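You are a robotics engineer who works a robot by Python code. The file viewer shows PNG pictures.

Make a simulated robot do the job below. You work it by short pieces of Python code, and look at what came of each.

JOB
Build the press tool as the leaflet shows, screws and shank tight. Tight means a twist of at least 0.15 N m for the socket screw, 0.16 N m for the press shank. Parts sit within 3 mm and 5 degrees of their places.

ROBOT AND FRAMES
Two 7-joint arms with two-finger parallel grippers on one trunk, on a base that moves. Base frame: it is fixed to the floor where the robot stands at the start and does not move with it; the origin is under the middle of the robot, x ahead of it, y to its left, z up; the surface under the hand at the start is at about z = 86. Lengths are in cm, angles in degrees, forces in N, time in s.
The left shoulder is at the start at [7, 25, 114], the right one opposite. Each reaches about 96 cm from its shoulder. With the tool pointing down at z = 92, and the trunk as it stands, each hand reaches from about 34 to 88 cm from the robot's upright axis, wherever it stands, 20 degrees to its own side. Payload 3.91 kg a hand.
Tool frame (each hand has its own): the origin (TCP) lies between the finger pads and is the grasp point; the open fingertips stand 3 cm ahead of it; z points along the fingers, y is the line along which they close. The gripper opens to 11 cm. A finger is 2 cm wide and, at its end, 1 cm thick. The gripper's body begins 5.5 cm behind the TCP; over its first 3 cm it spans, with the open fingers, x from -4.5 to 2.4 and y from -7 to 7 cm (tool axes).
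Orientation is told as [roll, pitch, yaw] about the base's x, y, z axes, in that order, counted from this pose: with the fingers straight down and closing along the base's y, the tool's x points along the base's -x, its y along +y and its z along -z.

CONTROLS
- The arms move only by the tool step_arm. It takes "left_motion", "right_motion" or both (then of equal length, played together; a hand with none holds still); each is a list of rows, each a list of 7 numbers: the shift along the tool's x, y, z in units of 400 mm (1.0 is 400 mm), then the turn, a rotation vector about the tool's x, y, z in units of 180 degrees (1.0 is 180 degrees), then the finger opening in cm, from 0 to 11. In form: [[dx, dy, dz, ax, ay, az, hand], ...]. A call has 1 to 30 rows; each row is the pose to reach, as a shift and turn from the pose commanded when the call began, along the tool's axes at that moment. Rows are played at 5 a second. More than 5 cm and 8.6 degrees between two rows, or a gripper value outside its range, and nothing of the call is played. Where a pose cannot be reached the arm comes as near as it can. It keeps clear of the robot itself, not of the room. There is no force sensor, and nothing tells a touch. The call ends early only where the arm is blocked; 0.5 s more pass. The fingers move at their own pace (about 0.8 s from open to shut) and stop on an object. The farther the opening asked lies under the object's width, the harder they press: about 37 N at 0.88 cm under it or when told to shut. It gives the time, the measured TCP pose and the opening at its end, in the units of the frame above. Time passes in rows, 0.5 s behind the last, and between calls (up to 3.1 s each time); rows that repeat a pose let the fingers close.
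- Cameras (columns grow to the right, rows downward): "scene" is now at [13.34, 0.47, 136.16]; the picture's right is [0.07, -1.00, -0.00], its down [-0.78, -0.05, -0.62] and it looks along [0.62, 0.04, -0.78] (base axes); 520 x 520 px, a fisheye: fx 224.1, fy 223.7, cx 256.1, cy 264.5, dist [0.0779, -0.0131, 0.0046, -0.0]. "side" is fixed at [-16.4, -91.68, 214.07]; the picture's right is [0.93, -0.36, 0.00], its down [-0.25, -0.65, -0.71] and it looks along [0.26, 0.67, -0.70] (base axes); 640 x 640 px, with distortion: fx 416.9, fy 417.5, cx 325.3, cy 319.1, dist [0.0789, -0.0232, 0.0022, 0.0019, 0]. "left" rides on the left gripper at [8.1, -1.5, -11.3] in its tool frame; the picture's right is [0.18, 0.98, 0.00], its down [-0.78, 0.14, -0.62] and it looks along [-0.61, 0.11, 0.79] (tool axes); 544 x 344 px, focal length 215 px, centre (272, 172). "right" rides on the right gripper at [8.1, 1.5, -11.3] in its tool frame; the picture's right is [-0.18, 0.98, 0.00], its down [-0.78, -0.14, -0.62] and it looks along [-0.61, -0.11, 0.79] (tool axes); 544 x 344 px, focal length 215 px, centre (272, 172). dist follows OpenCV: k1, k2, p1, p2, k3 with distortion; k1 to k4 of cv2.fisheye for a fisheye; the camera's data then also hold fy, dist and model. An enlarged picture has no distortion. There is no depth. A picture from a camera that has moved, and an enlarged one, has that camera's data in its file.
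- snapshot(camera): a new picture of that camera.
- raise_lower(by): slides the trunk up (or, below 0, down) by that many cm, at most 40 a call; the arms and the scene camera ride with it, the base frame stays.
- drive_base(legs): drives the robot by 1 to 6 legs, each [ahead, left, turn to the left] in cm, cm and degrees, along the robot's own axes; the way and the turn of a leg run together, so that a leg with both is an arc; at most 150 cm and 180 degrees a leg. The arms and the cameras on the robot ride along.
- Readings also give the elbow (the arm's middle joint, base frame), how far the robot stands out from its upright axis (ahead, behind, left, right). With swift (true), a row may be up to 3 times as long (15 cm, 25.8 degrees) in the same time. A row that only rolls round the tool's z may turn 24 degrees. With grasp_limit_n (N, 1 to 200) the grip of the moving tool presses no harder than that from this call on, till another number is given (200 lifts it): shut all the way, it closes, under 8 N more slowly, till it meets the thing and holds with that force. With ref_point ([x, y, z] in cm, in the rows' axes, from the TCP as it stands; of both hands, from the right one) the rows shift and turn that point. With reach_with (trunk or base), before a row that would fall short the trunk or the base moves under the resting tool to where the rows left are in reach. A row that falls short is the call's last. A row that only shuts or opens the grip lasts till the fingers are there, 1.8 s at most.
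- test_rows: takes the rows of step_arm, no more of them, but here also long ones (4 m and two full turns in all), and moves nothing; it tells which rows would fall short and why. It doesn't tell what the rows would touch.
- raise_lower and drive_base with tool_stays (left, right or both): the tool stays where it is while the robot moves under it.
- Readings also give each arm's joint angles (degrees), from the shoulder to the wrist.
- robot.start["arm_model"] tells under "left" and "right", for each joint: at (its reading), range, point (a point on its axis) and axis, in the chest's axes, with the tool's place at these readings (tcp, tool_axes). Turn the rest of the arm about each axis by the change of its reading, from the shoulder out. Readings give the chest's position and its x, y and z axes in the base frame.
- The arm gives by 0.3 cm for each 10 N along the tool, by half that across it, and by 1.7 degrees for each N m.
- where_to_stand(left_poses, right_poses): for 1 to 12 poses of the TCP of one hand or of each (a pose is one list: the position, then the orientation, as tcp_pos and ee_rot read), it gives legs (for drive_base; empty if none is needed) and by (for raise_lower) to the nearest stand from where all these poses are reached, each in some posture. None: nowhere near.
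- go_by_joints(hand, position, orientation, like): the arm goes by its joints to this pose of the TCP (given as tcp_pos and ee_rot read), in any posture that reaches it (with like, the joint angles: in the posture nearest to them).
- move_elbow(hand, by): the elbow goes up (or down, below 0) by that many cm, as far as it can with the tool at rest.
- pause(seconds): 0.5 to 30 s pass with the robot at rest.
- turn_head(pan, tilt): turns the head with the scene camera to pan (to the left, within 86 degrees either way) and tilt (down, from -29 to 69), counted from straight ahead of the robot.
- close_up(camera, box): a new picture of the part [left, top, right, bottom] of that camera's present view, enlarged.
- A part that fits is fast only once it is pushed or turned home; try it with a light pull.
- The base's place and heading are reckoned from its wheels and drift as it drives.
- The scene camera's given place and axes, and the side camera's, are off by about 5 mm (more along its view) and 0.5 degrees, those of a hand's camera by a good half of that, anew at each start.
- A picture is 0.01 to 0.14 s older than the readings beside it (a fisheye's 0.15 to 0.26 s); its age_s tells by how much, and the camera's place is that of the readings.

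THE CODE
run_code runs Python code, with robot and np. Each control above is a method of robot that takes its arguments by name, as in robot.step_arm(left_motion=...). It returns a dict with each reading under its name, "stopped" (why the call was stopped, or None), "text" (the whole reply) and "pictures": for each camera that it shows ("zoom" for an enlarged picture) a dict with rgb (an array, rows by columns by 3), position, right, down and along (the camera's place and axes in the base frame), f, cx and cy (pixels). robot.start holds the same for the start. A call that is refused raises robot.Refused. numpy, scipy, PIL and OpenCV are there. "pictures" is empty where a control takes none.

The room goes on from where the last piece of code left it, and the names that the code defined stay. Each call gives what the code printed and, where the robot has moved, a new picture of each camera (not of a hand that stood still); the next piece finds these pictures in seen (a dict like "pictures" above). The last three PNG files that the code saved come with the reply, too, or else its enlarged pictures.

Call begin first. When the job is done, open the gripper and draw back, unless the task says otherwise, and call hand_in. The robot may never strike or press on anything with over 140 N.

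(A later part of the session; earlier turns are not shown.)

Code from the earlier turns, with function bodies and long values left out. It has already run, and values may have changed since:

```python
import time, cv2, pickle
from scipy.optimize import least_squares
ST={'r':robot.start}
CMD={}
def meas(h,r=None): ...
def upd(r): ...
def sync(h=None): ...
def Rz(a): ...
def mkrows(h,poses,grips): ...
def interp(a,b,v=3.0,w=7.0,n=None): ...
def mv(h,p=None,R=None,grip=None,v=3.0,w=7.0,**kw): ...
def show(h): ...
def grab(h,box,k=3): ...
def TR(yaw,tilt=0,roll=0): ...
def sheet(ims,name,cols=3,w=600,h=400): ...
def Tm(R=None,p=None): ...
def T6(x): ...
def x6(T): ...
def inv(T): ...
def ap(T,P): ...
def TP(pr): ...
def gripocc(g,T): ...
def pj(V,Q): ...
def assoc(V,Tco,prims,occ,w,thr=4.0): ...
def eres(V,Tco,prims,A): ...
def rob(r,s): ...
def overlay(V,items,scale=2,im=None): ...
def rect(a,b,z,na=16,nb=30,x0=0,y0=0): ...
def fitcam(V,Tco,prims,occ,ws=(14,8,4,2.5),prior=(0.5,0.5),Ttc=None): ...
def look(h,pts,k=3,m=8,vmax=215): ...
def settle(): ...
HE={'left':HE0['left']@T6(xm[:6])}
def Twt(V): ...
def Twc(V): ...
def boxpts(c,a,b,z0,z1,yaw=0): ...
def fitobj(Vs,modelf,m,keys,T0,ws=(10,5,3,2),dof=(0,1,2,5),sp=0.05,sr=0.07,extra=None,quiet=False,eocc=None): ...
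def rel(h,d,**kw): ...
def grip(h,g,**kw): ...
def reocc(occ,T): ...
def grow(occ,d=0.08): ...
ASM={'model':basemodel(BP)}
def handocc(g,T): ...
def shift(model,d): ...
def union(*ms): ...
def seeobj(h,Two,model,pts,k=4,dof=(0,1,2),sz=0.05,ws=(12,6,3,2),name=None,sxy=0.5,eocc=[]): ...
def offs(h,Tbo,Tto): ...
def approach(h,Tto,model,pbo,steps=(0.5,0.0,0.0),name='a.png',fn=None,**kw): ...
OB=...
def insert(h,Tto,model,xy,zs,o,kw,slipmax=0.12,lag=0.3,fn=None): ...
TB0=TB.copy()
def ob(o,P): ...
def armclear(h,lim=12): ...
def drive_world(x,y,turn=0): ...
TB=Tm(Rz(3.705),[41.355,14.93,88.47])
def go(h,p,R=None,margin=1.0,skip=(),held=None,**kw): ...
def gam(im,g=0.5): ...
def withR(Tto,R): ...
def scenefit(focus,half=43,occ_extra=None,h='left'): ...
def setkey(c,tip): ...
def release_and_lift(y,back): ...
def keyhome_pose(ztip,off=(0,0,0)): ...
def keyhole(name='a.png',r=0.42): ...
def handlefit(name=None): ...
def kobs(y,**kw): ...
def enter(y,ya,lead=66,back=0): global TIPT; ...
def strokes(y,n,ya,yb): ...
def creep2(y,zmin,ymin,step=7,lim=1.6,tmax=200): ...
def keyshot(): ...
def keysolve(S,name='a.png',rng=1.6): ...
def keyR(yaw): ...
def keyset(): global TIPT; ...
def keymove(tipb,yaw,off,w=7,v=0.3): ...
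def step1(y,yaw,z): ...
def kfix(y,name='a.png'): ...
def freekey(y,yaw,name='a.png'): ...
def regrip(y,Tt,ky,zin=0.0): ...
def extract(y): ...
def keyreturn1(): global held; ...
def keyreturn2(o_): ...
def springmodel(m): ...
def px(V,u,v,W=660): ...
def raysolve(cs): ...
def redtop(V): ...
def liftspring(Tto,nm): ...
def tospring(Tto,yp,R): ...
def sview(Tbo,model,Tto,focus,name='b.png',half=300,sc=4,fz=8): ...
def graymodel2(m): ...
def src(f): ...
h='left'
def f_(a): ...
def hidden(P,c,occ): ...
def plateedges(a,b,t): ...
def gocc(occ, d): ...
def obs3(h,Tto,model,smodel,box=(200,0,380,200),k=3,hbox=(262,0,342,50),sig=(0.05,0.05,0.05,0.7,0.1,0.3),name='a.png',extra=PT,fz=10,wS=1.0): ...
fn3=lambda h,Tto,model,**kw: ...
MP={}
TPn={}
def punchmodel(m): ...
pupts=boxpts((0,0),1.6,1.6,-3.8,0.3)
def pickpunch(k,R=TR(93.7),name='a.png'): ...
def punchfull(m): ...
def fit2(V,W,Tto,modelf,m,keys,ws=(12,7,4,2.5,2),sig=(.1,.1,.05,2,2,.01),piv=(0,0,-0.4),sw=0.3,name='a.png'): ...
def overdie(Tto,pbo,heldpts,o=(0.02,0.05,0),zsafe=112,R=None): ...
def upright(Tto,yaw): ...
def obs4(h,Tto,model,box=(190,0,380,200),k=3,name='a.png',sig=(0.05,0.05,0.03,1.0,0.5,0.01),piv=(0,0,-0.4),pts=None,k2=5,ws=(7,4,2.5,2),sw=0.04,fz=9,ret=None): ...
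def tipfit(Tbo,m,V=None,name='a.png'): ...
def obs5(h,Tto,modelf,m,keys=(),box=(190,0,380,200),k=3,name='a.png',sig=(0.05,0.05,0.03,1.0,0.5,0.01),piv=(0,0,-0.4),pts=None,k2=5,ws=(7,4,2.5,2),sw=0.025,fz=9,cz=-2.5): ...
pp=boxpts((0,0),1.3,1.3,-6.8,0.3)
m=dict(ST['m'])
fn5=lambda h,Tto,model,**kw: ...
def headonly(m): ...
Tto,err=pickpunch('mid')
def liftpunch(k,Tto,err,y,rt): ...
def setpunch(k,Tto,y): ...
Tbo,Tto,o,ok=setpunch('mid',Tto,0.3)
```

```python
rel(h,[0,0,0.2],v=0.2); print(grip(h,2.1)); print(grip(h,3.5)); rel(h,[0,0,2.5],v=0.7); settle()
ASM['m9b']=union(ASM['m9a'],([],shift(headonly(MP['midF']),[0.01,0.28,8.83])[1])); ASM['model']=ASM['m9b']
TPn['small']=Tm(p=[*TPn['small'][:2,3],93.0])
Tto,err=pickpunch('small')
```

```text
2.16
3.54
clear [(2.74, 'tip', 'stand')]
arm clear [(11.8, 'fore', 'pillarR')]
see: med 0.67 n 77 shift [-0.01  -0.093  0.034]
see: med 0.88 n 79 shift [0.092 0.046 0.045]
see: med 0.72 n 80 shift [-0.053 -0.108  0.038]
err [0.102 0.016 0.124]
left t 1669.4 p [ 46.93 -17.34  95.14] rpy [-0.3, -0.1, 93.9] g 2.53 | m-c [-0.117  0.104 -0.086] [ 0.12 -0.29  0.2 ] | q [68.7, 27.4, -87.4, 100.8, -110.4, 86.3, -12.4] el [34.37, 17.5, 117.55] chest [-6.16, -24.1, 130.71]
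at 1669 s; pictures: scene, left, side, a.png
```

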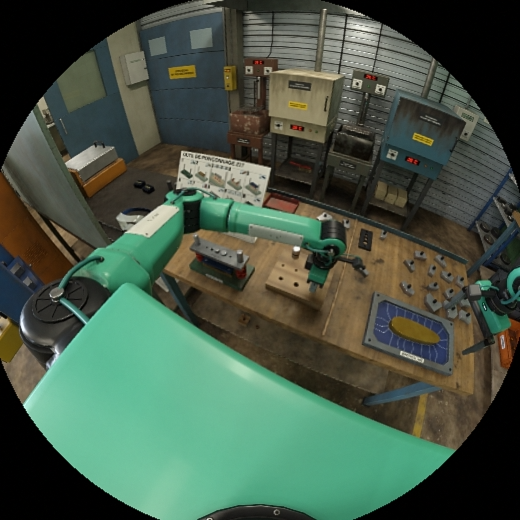

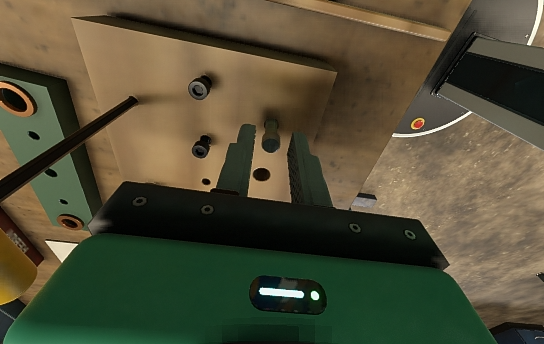

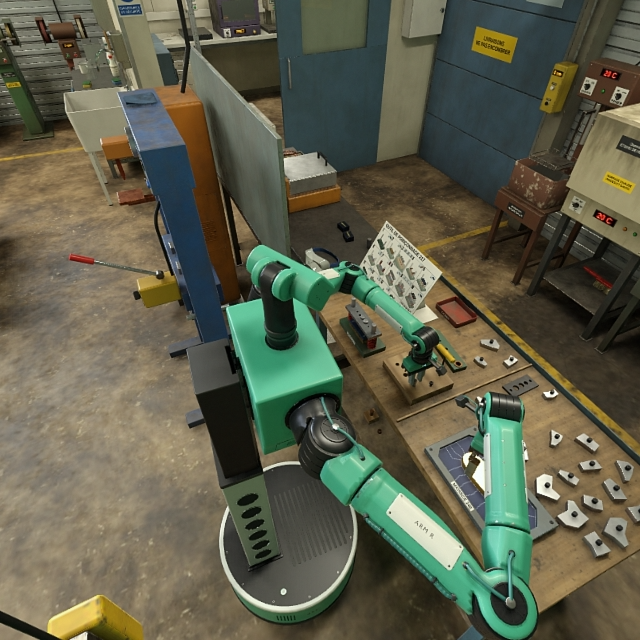

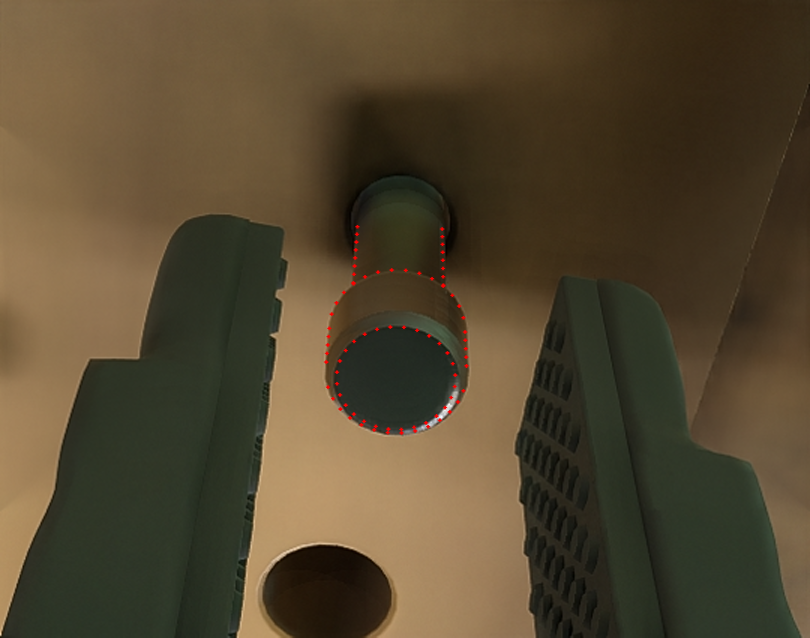

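```python
Tbo,Tto=liftpunch('small',Tto,err,2.5,0.3)
```

```text
see: med 0.59 n 80 shift [-0.048  0.072  0.042]
[0.047 0.034 2.003]
grip 1.23
scene base 0.31/549
part 0.49/83 head 0.25/59 base 0.32/142 slip [-0.     0.084 -0.098  0.746  0.197] hs [-0.013  0.013 -0.001] {}
   in base [-0.137  2.642 15.642  0.724  0.255] tip [-0.164  2.72   9.463] | vis-cmd [-0.139  0.148  0.09 ] m-c [-0.12   0.016  0.197]
scene base 0.32/550
part 0.31/83 head 0.18/59 base 0.33/142 slip [-0.003  0.006 -0.009 -0.156 -0.037] hs [-0.008  0.011  0.001] {'L': 6.192, 'Lb': 3.889, 'rt': 0.284, 'rb': 0.467}
   in base [-0.141  2.65  15.638  0.567  0.218] tip [-0.165  2.711  9.447] | vis-cmd [-0.14   0.148  0.096] m-c [-0.12   0.016  0.197]
[-0.04   0.003  2.111]
at 1684 s; pictures: scene, left, side, a.png
```

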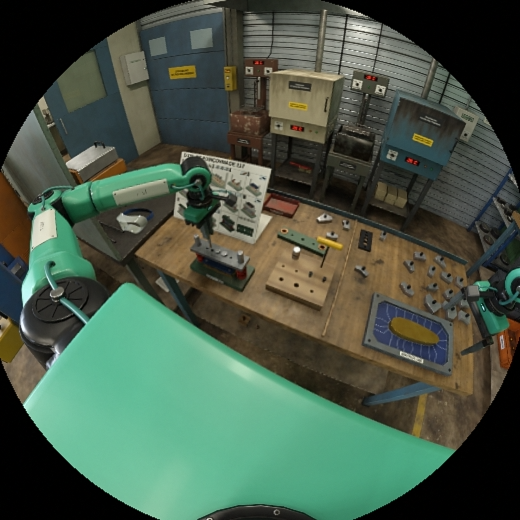

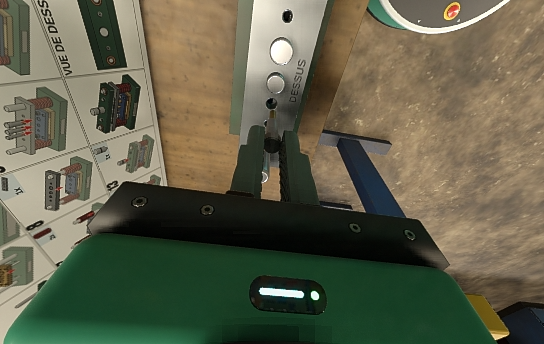

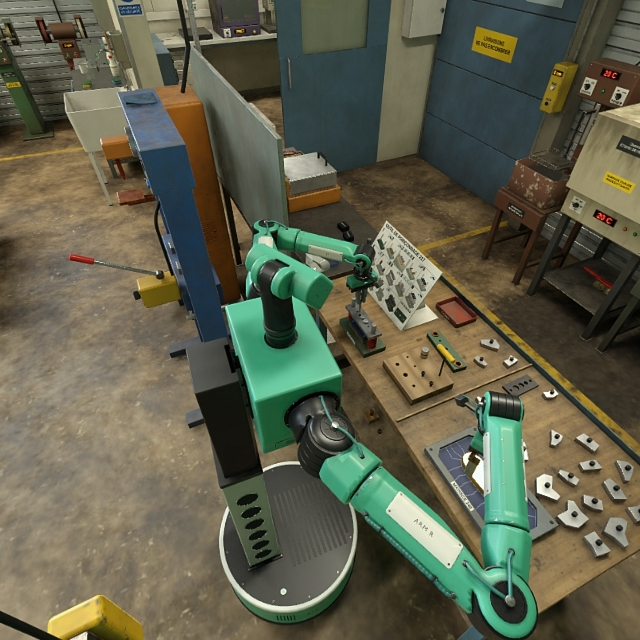

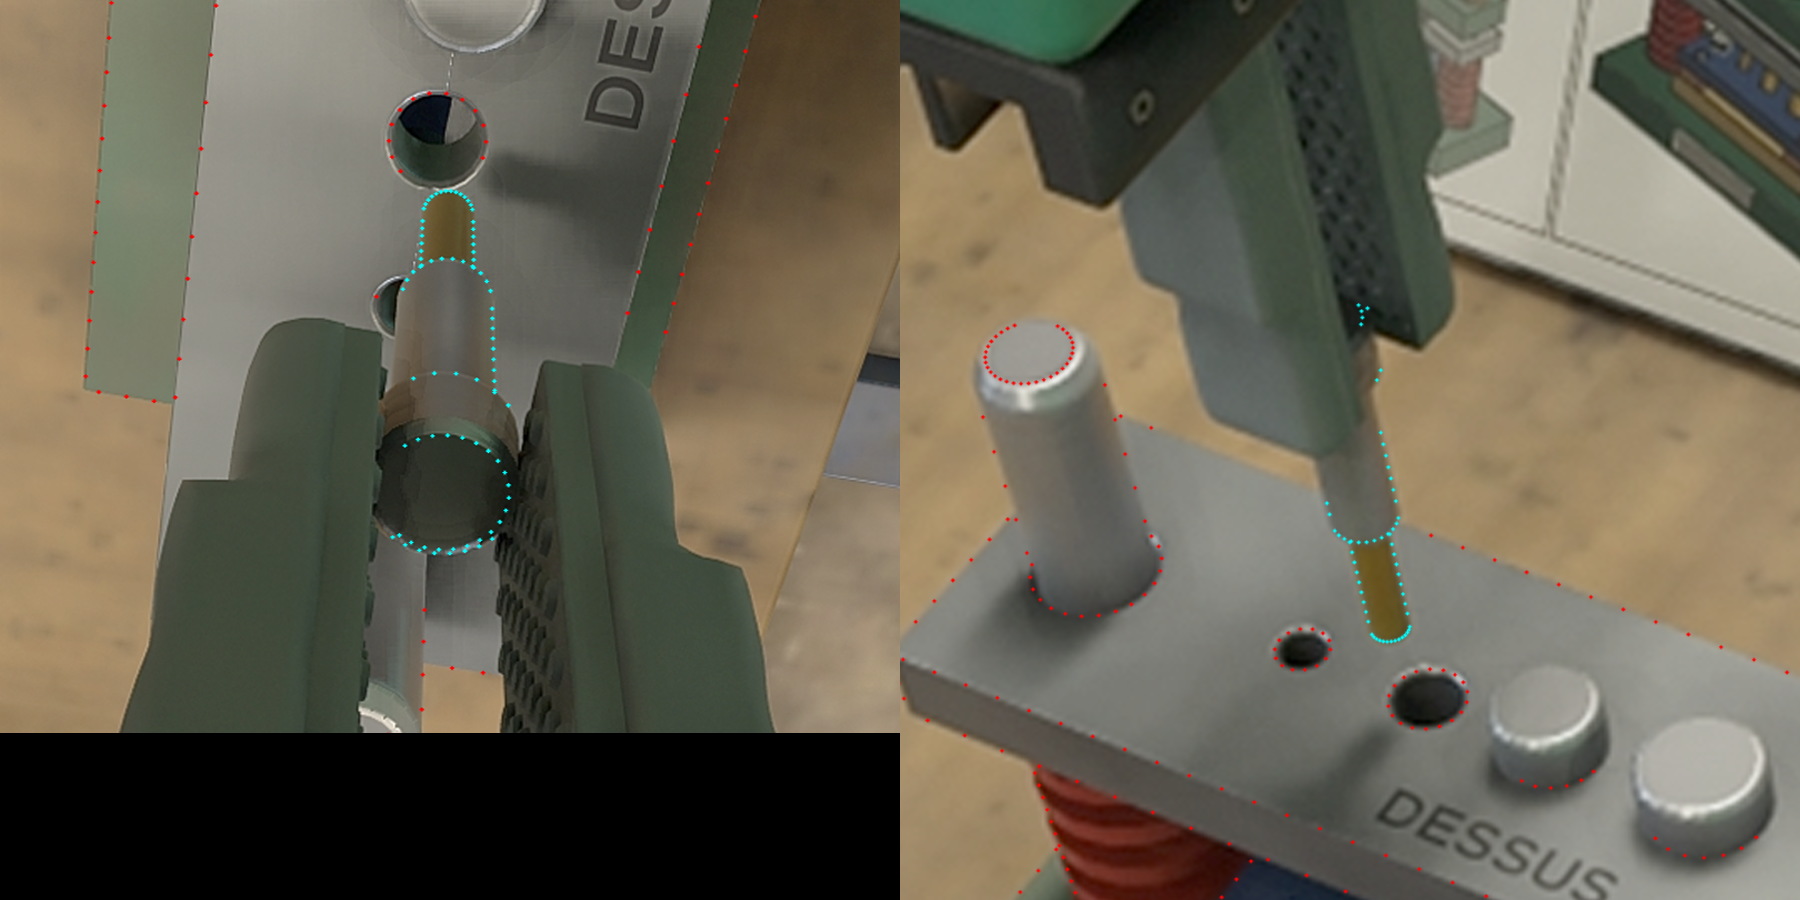

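```python
Tbo,Tto,o,ok=setpunch('small',Tto,2.5); print(ok)
```

```text
scene base 0.30/529
part 0.38/82 head 0.25/60 base 0.31/140 slip [ 0.009 -0.005 -0.004 -0.052  0.041] hs [-0.01   0.018  0.005] {}
   in base [-0.029  2.489 14.862  0.061  0.113] tip [-0.041  2.496  8.67 ] | vis-cmd [-0.025  0.117  0.015] m-c [-0.002  0.046  0.099]
scene base 0.30/513
part 0.46/83 head 0.15/57 base 0.34/135 slip [-0.     0.013 -0.006 -0.105  0.005] hs [-0.019  0.013 -0.005] {}
   in base [ 0.073  2.54  14.259 -0.122  0.124] tip [0.06  2.527 8.067] | vis-cmd [ 0.036  0.151 -0.07 ] m-c [-0.07   0.083 -0.029]
[ 0.013  0.141 -0.042]
scene base 0.31/508
part 0.70/64 head 0.16/41 base 0.20/129 slip [-0.003 -0.011  0.001  0.215  0.172] hs [-0.01   0.014  0.002] {}
   in base [ 0.02   2.477 13.406  0.075  0.271] tip [-0.009  2.485  7.215] | vis-cmd [ 0.027  0.131 -0.036] m-c [ 0.02   0.107 -0.032]
scene base 0.30/496
part 0.51/52 head 0.19/32 base 0.27/116 slip [-0.004 -0.002  0.005  0.052  0.128] hs [-0.002  0.003  0.001] {}
   in base [-0.019  2.453 12.335  0.142  0.385] tip [-0.061  2.469  6.143] | vis-cmd [-0.009  0.095 -0.008] m-c [ 0.149 -0.015  0.031]
scene base 0.28/481
part 0.43/54 head 0.14/26 base 0.19/114 slip [-0.006  0.002 -0.001  0.038 -0.024] hs [-0.01   0.012  0.001] {}
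   in base [ 0.111  2.443 11.832  0.285  0.334] tip [0.074 2.474 5.641] | vis-cmd [0.124 0.085 0.01 ] m-c [0.037 0.052 0.111]
scene base 0.31/469
part 0.42/42 head 0.07/12 base 0.19/113 slip [ 0.    -0.     0.002 -0.023  0.056] hs [-0.005  0.009  0.002] {}
   in base [-0.014  2.477 11.311  0.133  0.325] tip [-0.049  2.491  5.119] | vis-cmd [ 0.043  0.091 -0.057] m-c [ 0.056  0.058 -0.012]
scene base 0.31/456
part 0.52/38 head 0.12/10 base 0.20/112 slip [ 0.004 -0.     0.001  0.105  0.083] hs [-0.006  0.009  0.001] {}
   in base [-0.009  2.474 10.722  0.22   0.429] tip [-0.055  2.497  4.531] | vis-cmd [ 0.045  0.089 -0.015] m-c [0.076 0.078 0.049]
scene base 0.30/449
part 0.65/34 head 0.17/6 base 0.28/114 slip [ 0.003 -0.001  0.002  0.004  0.03 ] hs [-0.005  0.01   0.002] {}
   in base [-0.01   2.46   9.924  0.247  0.421] tip [-0.056  2.486  3.732] | vis-cmd [ 0.044  0.075 -0.095] m-c [ 0.16  -0.003 -0.01 ]
scene base 0.30/449
part 0.53/32 head 0.16/7 base 0.21/114 slip [ 0.004 -0.004  0.007  0.063 -0.   ] hs [-0.003  0.009  0.004] {}
   in base [0.001 2.457 9.51  0.261 0.538] tip [-0.057  2.485  3.318] | vis-cmd [ 0.059  0.078 -0.052] m-c [-0.056  0.106  0.033]
scene base 0.31/448
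part 0.62/33 head 0.72/7 base 0.42/114 slip [ 0.002 -0.002  0.003  0.001  0.001] hs [-0.005  0.002 -0.002] {}
   in base [0.015 2.436 9.266 0.4   0.638] tip [-0.054  2.479  3.075] | vis-cmd [0.081 0.051 0.06 ] m-c [0.078 0.052 0.082]
scene base 0.32/448
part 0.69/33 head 0.43/6 base 0.47/115 slip [-0.002  0.     0.003  0.057  0.001] hs [-0.007  0.004 -0.002] {}
   in base [-0.007  2.432  8.936  0.429  0.511] tip [-0.062  2.478  2.745] | vis-cmd [0.058 0.045 0.037] m-c [ 0.09   0.    -0.019]
scene base 0.30/446
part 0.58/33 head 0.69/6 base 0.43/114 slip [ 0.001 -0.002  0.003  0.054  0.001] hs [-0.005  0.002 -0.002] {}
   in base [-0.006  2.431  8.942  0.47   0.432] tip [-0.053  2.481  2.75 ] | vis-cmd [0.053 0.045 0.258] m-c [0.078 0.01  0.19 ]
HELD UP
False
at 1703 s; pictures: scene, left, side, a.png
```

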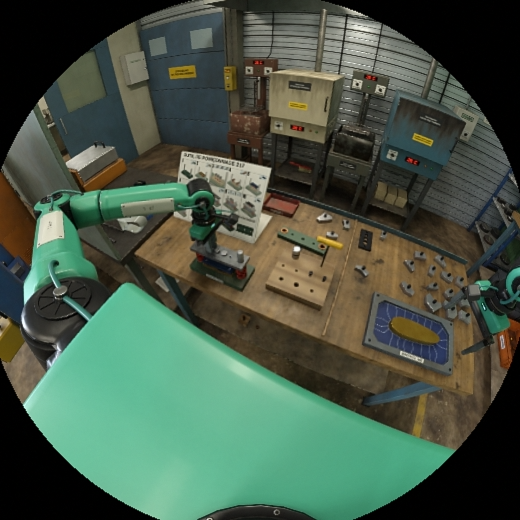

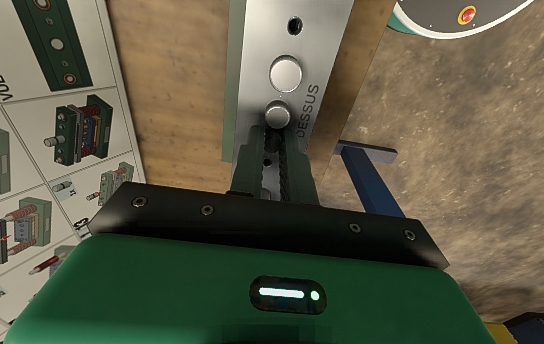

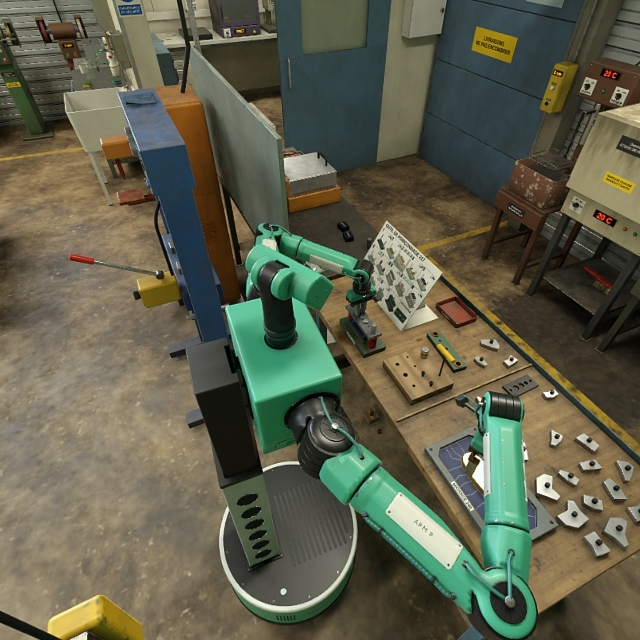

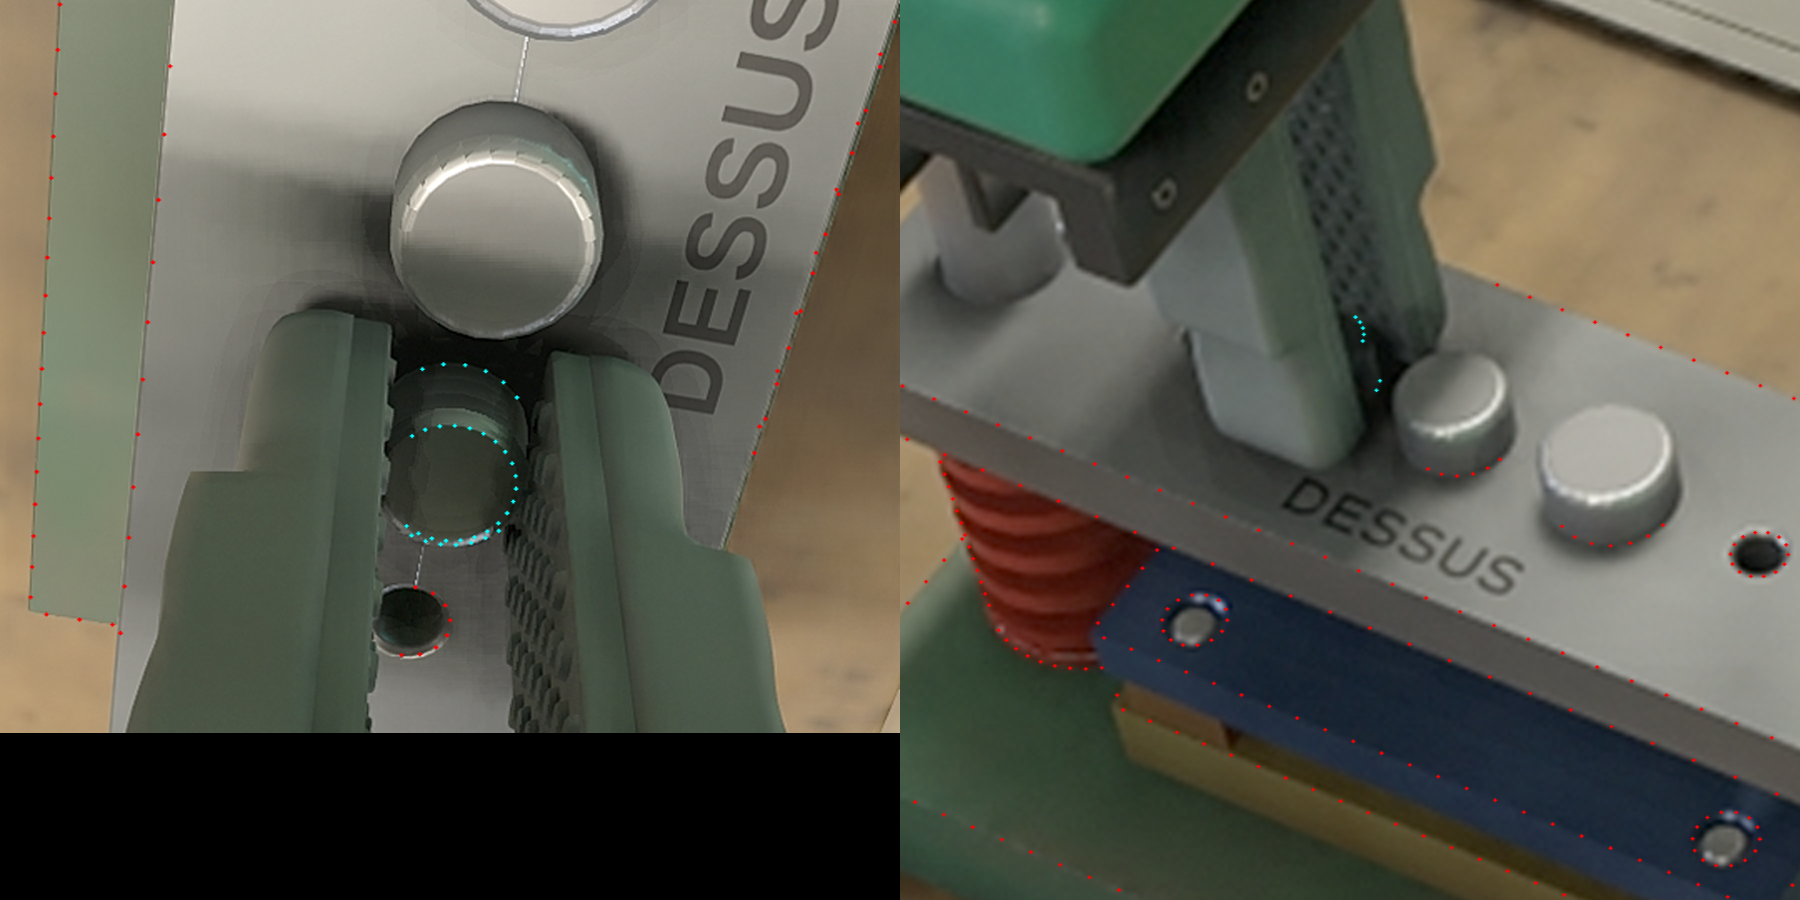

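```python
rel(h,[0,0,0.2],v=0.2); print(grip(h,1.8)); print(grip(h,3.5)); rel(h,[0,0,2.5],v=0.7); rel(h,[0,0,9],v=2,grip=8); settle()
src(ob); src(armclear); print({k:v for k,v in OB.items()})
```

```text
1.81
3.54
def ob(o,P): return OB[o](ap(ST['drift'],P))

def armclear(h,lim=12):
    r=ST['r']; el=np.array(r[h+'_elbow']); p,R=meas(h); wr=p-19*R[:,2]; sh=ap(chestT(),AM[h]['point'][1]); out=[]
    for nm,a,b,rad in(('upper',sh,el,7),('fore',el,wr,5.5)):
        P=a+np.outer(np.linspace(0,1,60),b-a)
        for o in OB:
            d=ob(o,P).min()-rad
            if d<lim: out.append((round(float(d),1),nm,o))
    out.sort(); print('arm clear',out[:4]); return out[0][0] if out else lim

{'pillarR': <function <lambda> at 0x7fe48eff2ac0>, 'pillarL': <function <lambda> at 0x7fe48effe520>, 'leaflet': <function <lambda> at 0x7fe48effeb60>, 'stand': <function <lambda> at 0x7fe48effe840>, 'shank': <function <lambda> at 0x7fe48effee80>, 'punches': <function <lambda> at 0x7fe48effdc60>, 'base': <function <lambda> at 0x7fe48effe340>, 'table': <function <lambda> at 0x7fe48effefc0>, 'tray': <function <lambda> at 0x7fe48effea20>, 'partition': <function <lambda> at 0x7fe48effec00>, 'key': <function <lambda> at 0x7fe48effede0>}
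at 1709 s; pictures: scene, left, side
```

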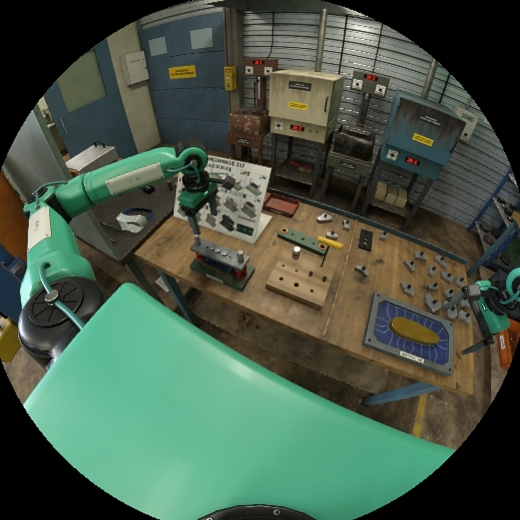

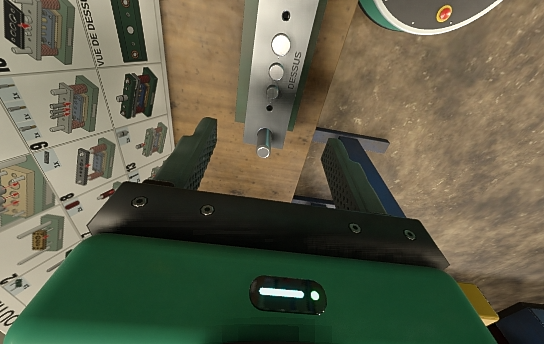

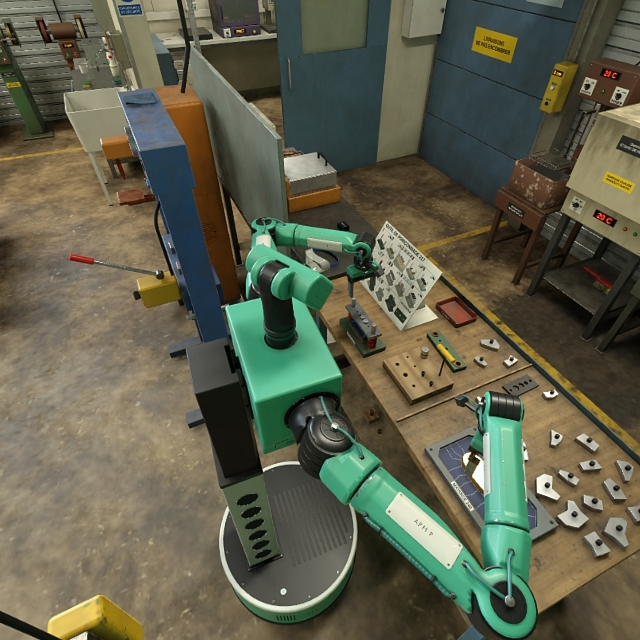

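```python
def bdist(P,lo,hi):
    d=np.maximum(np.array(lo)-P,P-np.array(hi)); return np.linalg.norm(np.maximum(d,0),axis=1)+np.minimum(d.max(1),0)
OB['upper']=lambda P: bdist(ap(inv(TB0),P),(-2.9,-10.3,0),(2.9,10.3,9.0)); OB.pop('punches')
def twoview(model,Tbo,dof=(0,1,2),ws=(5,3,2,2),V=None,W=None,keys=(),m=None,sg=(.3,.3,.3,2,2,2)):
    bm=ASM['model']; idx=list(dof); nk=len(keys); y=np.zeros(len(idx)+nk); sg=np.r_[np.array(sg)[idx],np.ones(nk)]
    def un(y):
        d=np.zeros(6); d[idx]=y[:len(idx)]
        if m is None: return Tbo@T6(d),model,None
        mm=dict(m); mm.update({k:m[k]+y[len(idx)+i] for i,k in enumerate(keys)}); return Tbo@T6(d),model(mm),mm
    for w in ws:
        T,md,mm=un(y); oc=md[1]+reocc(grow(bm[1],-0.03),T)
        As=[assoc(v,v['Tcb']@T,md[0],oc+gripocc(v['g'],HE[h]@v['Tcb']@T),w,3) for v in V]; B=assoc(W,W['Tsb']@T,md[0],oc+reocc(W['hocc'],T),w*.7,3)
        def f(y):
            T,md,mm=un(y)
            return np.concatenate([rob(eres(v,v['Tcb']@T,md[0],A),max(w/5,.5))*A['wt'] for v,A in zip(V,As)]+[rob(eres(W,W['Tsb']@T,md[0],B),max(w/7,.3))*B['wt']*1.5,y/sg])
        s=least_squares(f,y,x_scale='jac'); y=s.x
    T,md,mm=un(y); print('med %.2f'%np.median(abs(s.fun)),[len(A['k']) for A in As],len(B['k']),'in base',x6(T),{k:round(float(mm[k]),3) for k in keys})
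    return T,md,oc
def dieview(extra=[],box=(190,0,380,200),k=4):
    V=grab(h,box,k); bm=ASM['model']
    V['Tcb'],e,n,x=fitcam(V,inv(Twc(V))@TB,bm[0],bm[1]+extra,ws=(8,4,2.5,2),prior=(0.3,0.05),Ttc=HE[h]); print('base %.2f/%d'%(e,n)); return V
def headview(extra=[],fz=8):
    W=scenefit([0,0,fz],occ_extra=extra); W['hocc']=handocc(ST['r'][h+'_grip_width'],inv(TP(meas(h)))@TB); return W
ASM['model']=ASM['m8']; HO=[('y',(0,y),r,7.8,9.0) for y,r in ((-2.3,1.1),(0.3,0.95),(2.5,0.8))]
go(h,ap(TB,[0,-4,18.5]),TR(93.7)); settle(); V1=dieview(HO)
go(h,ap(TB,[0,-4,21])); go(h,[47,-2,110]); settle(); W=headview(HO)
items=[]; HT={}
for k,y in (('large',-2.3),('midF',0.3),('smallF',2.5)):
    T,md,oc=twoview(headonly,Tm(p=[0,y,8.85]),V=[V1],W=W,keys=('hh',),m=MP[k]); items.append((T,md)); HT[k]=T
i1=overlay(V1,[(V1['Tcb']@T,md[0],md[1]) for T,md in items],2); c=pj(V1,ap(V1['Tcb'],np.array([[0,0,8.5]])))[0]*2
i2=overlay(dict(W,rgb=gam(W['rgb'],0.8)),[(W['Tsb']@T,md[0],md[1]) for T,md in items],6); c2=pj(W,ap(W['Tsb'],np.array([[0,0,8.5]])))[0]*6
sheet([cv2.getRectSubPix(i1,(800,800),tuple(map(float,c))),cv2.getRectSubPix(i2,(800,800),tuple(map(float,c2)))],'a.png',2,800,800)
```

```text
base 0.25/303
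scene base 0.29/528
med 0.43 [62] 61 in base [ 0.018 -2.298  8.785  0.     0.     0.   ] {'hh': 0.912}
med 0.44 [62] 57 in base [-0.006  0.35   8.731  0.     0.     0.   ] {'hh': 0.964}
med 0.46 [52] 50 in base [0.03  2.604 8.717 0.    0.    0.   ] {'hh': 0.932}
at 1714 s; pictures: scene, left, side, a.png
```

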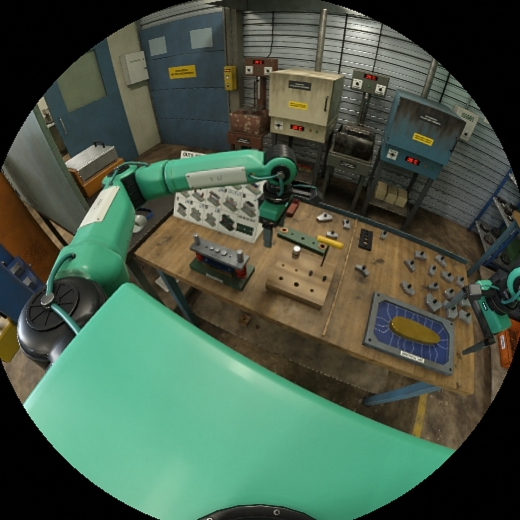

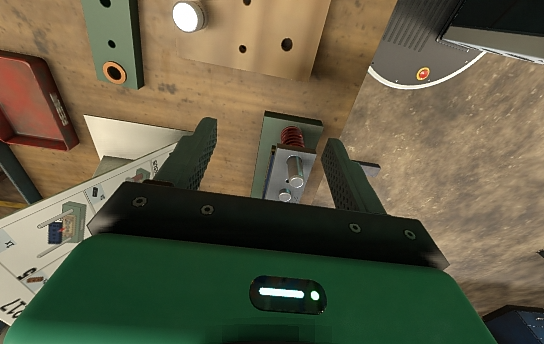

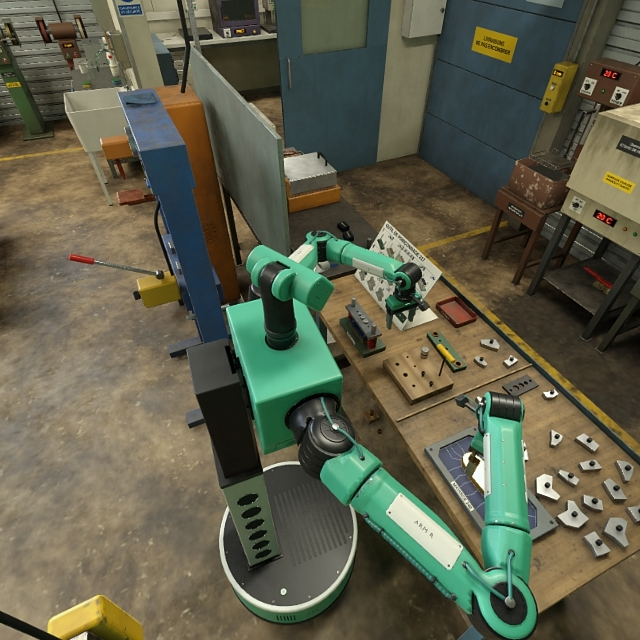

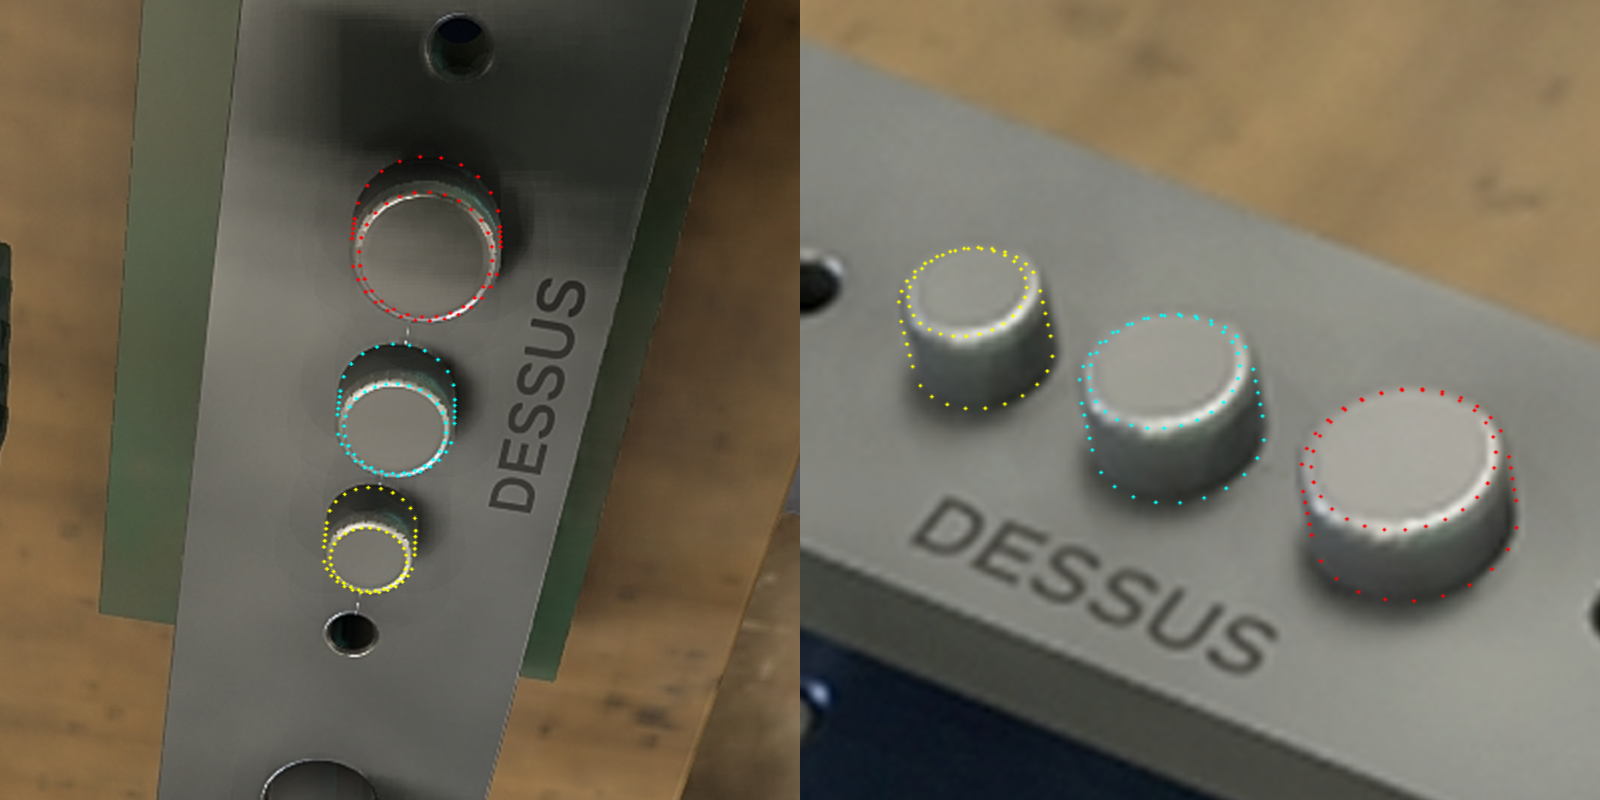

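```python
ASM['m9']=union(ASM['m8'],*[([],[('y',(0,y),r,7.79,8.78)]) for y,r in ((-2.3,0.97),(0.3,0.82),(2.5,0.67))],([('c',(0,y,8.79),r-0.11,24) for y,r in ((-2.3,0.98),(0.3,0.83),(2.5,0.68))],[])); ASM['model']=ASM['m9']
go(h,[50,-4,113],TR(40)); drive_world(7,-42); settle(); sync(); show(h)
upd(robot.turn_head(pan=0,tilt=52))
rows=mkrows(h,interp(CMD[h],(np.array([85,-29.5,89.0]),TR(0)),10,20),[8]*30); print(robot.test_rows(left_motion=rows)['text'])
```

```text
robot [7.28, -42.0, -0.2] L [63.82, -22.7, 113.0] [44.14, 8.68, 126.92] R [54.48, -73.77, 113.08] [31.89, -102.71, 126.61]
left t 1719.2 p [ 63.83 -22.68 113.  ] rpy [0.0, -0.1, 39.8] g 7.98 | m-c [0. 0. 0.] [0. 0. 0.] | q [81.4, 43.9, -77.2, 106.4, -94.3, 98.2, -78.3] el [44.14, 8.68, 126.92] chest [7.59, -42.11, 131.01]
every row is in reach
at 1721 s; pictures: scene, right, left, side
```

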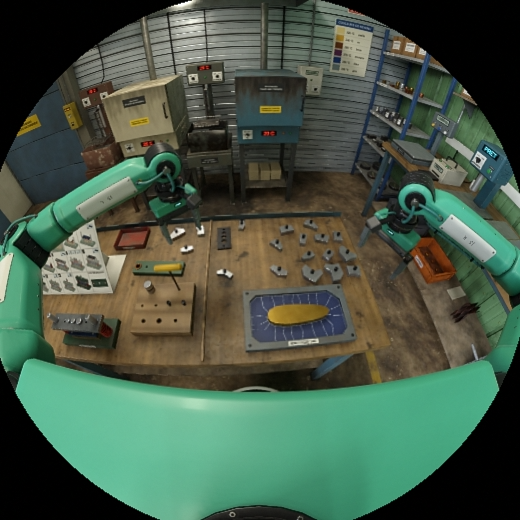

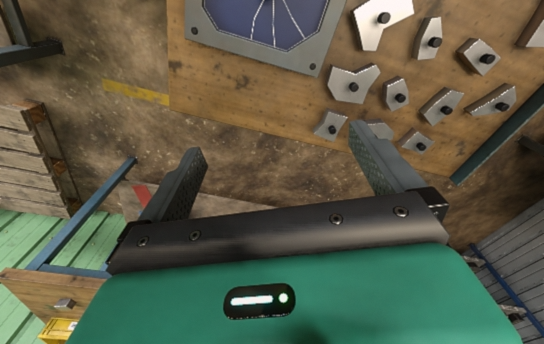

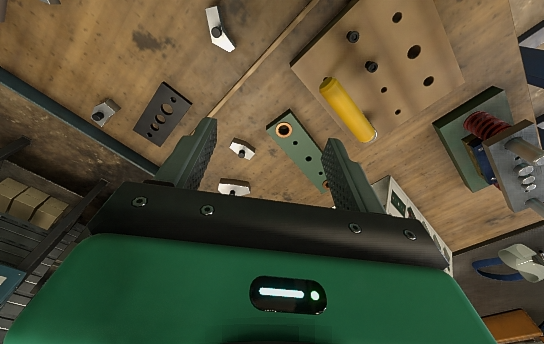

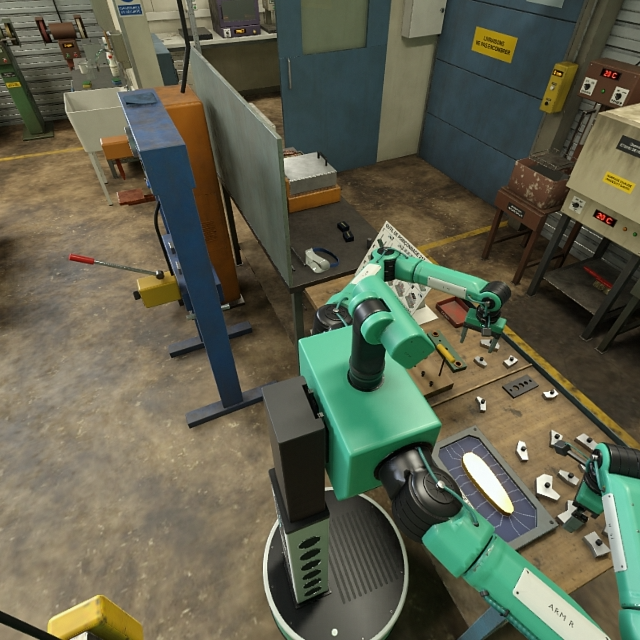

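```python
bpts=boxpts((85.3,-29.6),6.8,3.6,86,87.3); Vk=[]
go(h,[76,-29,110],TR(0))
for p,R in [([82,-29,99],TR(0)),([80,-30,97],TR(0,-20)),([83,-32,97],TR(60,-15))]:
    go(h,p,R); settle(); armclear(h); Vk.append(look(h,bpts,4))
sheet([gam(v['rgb'],0.7) for v in Vk],'a.png',3,650,800)
```

```text
arm clear []
arm clear [(9.6, 'fore', 'key')]
arm clear [(10.5, 'fore', 'key'), (11.3, 'upper', 'key')]
at 1731 s; pictures: scene, left, side, a.png
```

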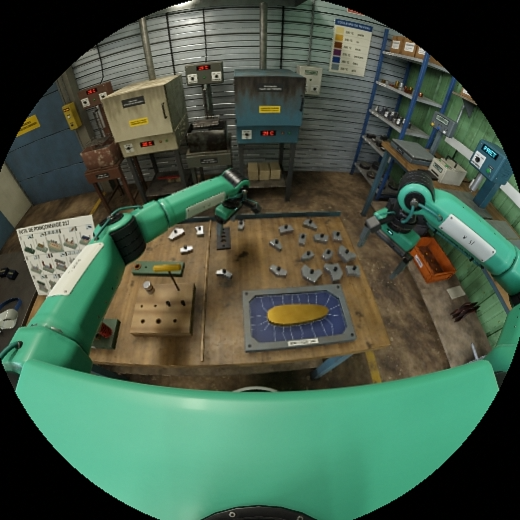

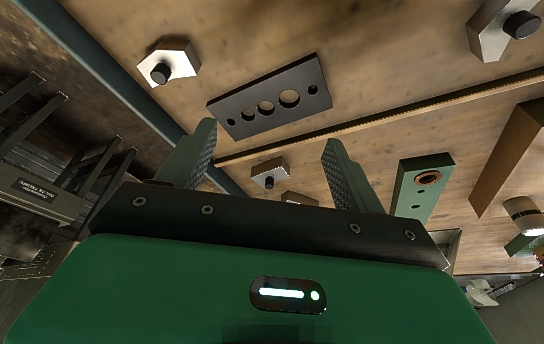

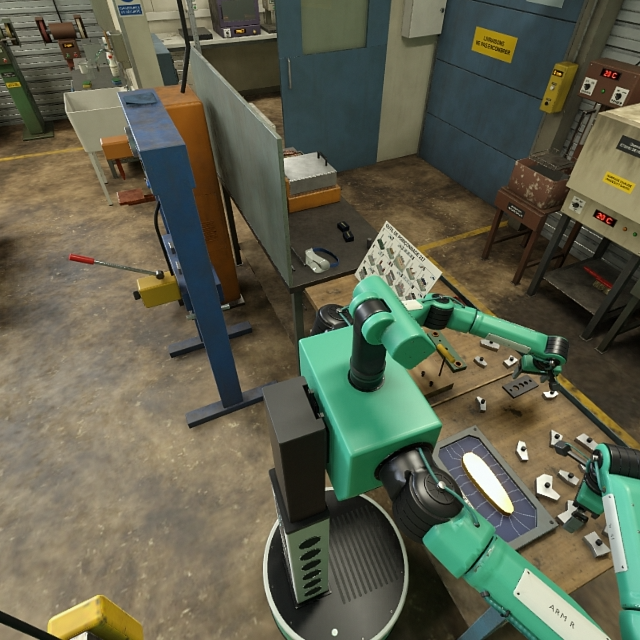

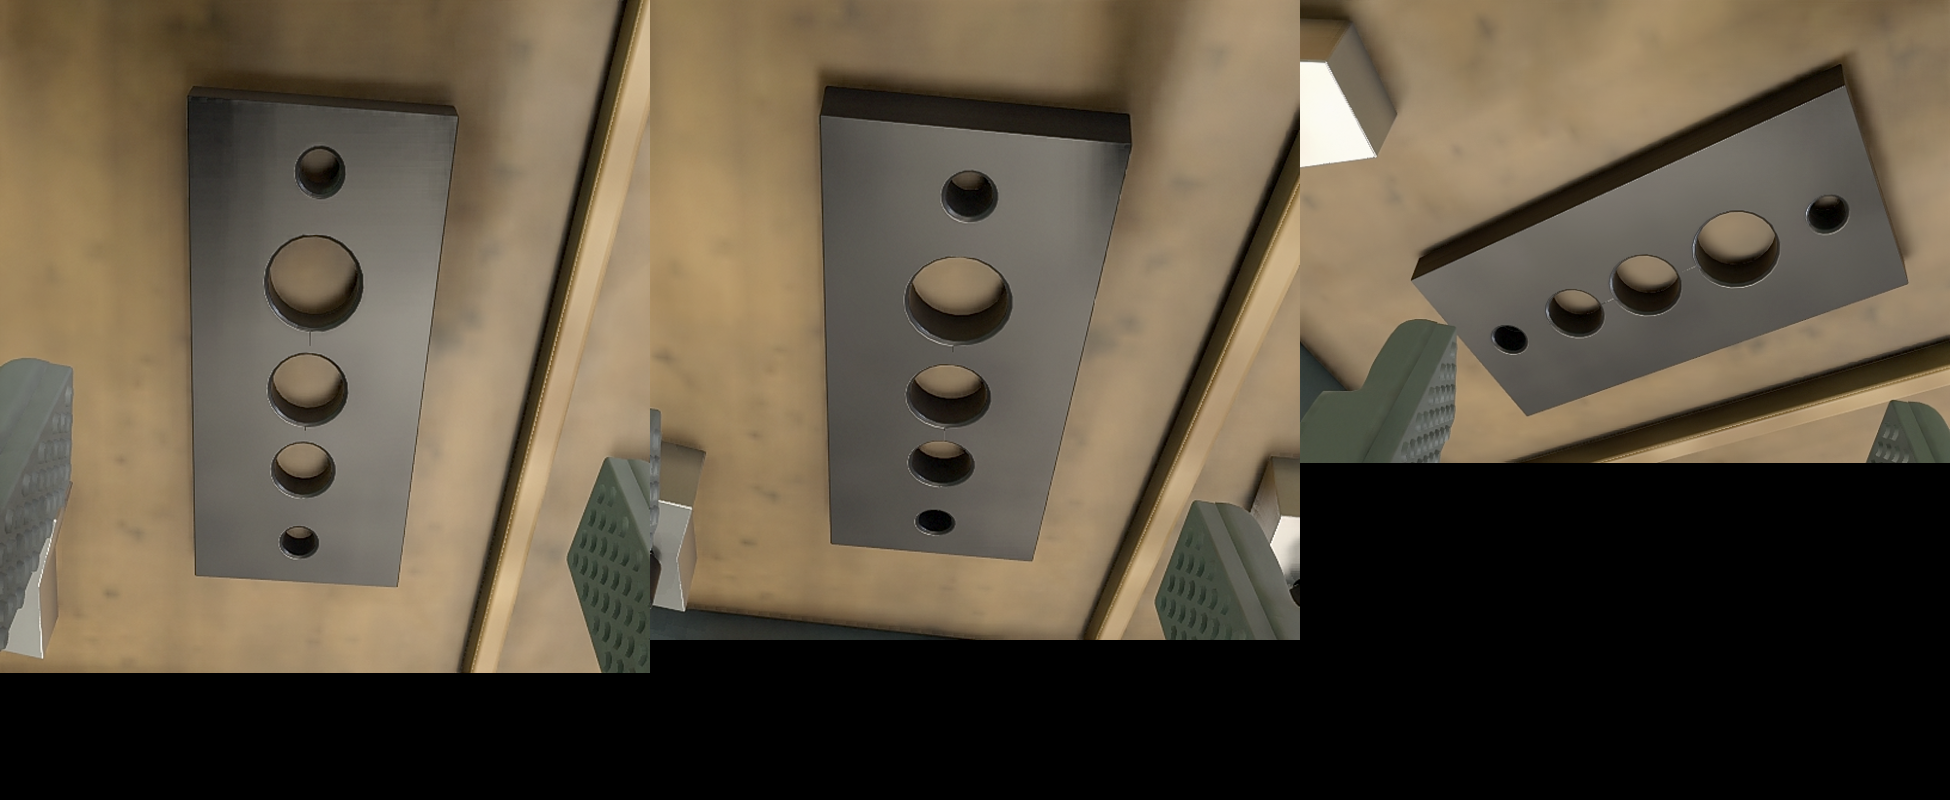

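```python
def blackmodel(m,side=False):
    hs=[(4.7,m['rs'],16),(-4.7,m['rs'],16),(-2.3,m['r1'],24),(0.3,m['r2'],22),(2.5,m['r3'],20)]; a,b,t=m['a'],m['b'],m['t']
    pr=rect(a,b,0,12,26)+[('c',(0,y,0),r,n) for y,r,n in hs]
    if side: pr+=[('c',(0,y,-t),r-m['c'],n,'far') for y,r,n in hs[2:]]
    return pr,[('b',(-a+.01,-b+.01,-t+.01),(a-.01,b-.01,-.01),[(0,y,r+0.03) for y,r,n in hs])]
v=Vk[0]; sc=v['rgb'].shape[1]/650
def vz(v,uv,z):
    d=Twc(v)[:3,:3]@[(uv[0]-v['cx'])/v['f'],(uv[1]-v['cy'])/v['f'],1]; c=Twc(v)[:3,3]; return c+d*(z-c[2])/d[2]
A_=vz(v,np.array([320,171])*sc,87.0); B_=vz(v,np.array([299,542])*sc,87.0); print(A_,B_,np.linalg.norm(A_-B_))
Tk=Tm(Rz(np.degrees(np.arctan2(*(B_-A_)[[1,0]]))-90),(A_+B_)/2)
mk=dict(a=2.8,b=6.0,t=1.0,rs=0.5,r1=1.12,r2=0.95,r3=0.8,c=0.07)
mk,Tk=fitobj(Vk,blackmodel,mk,['a','b','rs','r1','r2','r3'],Tk,ws=(12,6,3,2))
mk,Tk=fitobj(Vk,lambda m:blackmodel(m,True),mk,['a','b','rs','r1','r2','r3','t','c'],Tk,ws=(5,3,2))
BM=blackmodel(mk,True)
sheet([overlay(dict(v,rgb=gam(v['rgb'],0.7)),[(v['Tco'],BM[0],BM[1])],1.5) for v in Vk[:2]],'a.png',2,900,900)
```

```text
[ 80.36  -29.773  87.   ] [ 89.693 -28.729  87.   ] 9.390711164383305
med 0.24 n [174, 174, 171] pose [ 84.981 -29.213  87.037   0.      0.    -83.621] {'a': 2.791, 'b': 5.99, 'rs': 0.523, 'r1': 1.107, 'r2': 0.957, 'r3': 0.803}
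med 0.20 n [240, 234, 234] pose [ 84.983 -29.211  87.032   0.      0.    -83.618] {'a': 2.791, 'b': 5.991, 'rs': 0.522, 'r1': 1.106, 'r2': 0.957, 'r3': 0.807, 't': 0.91, 'c': 0.073}
at 1731 s; pictures: a.png
```

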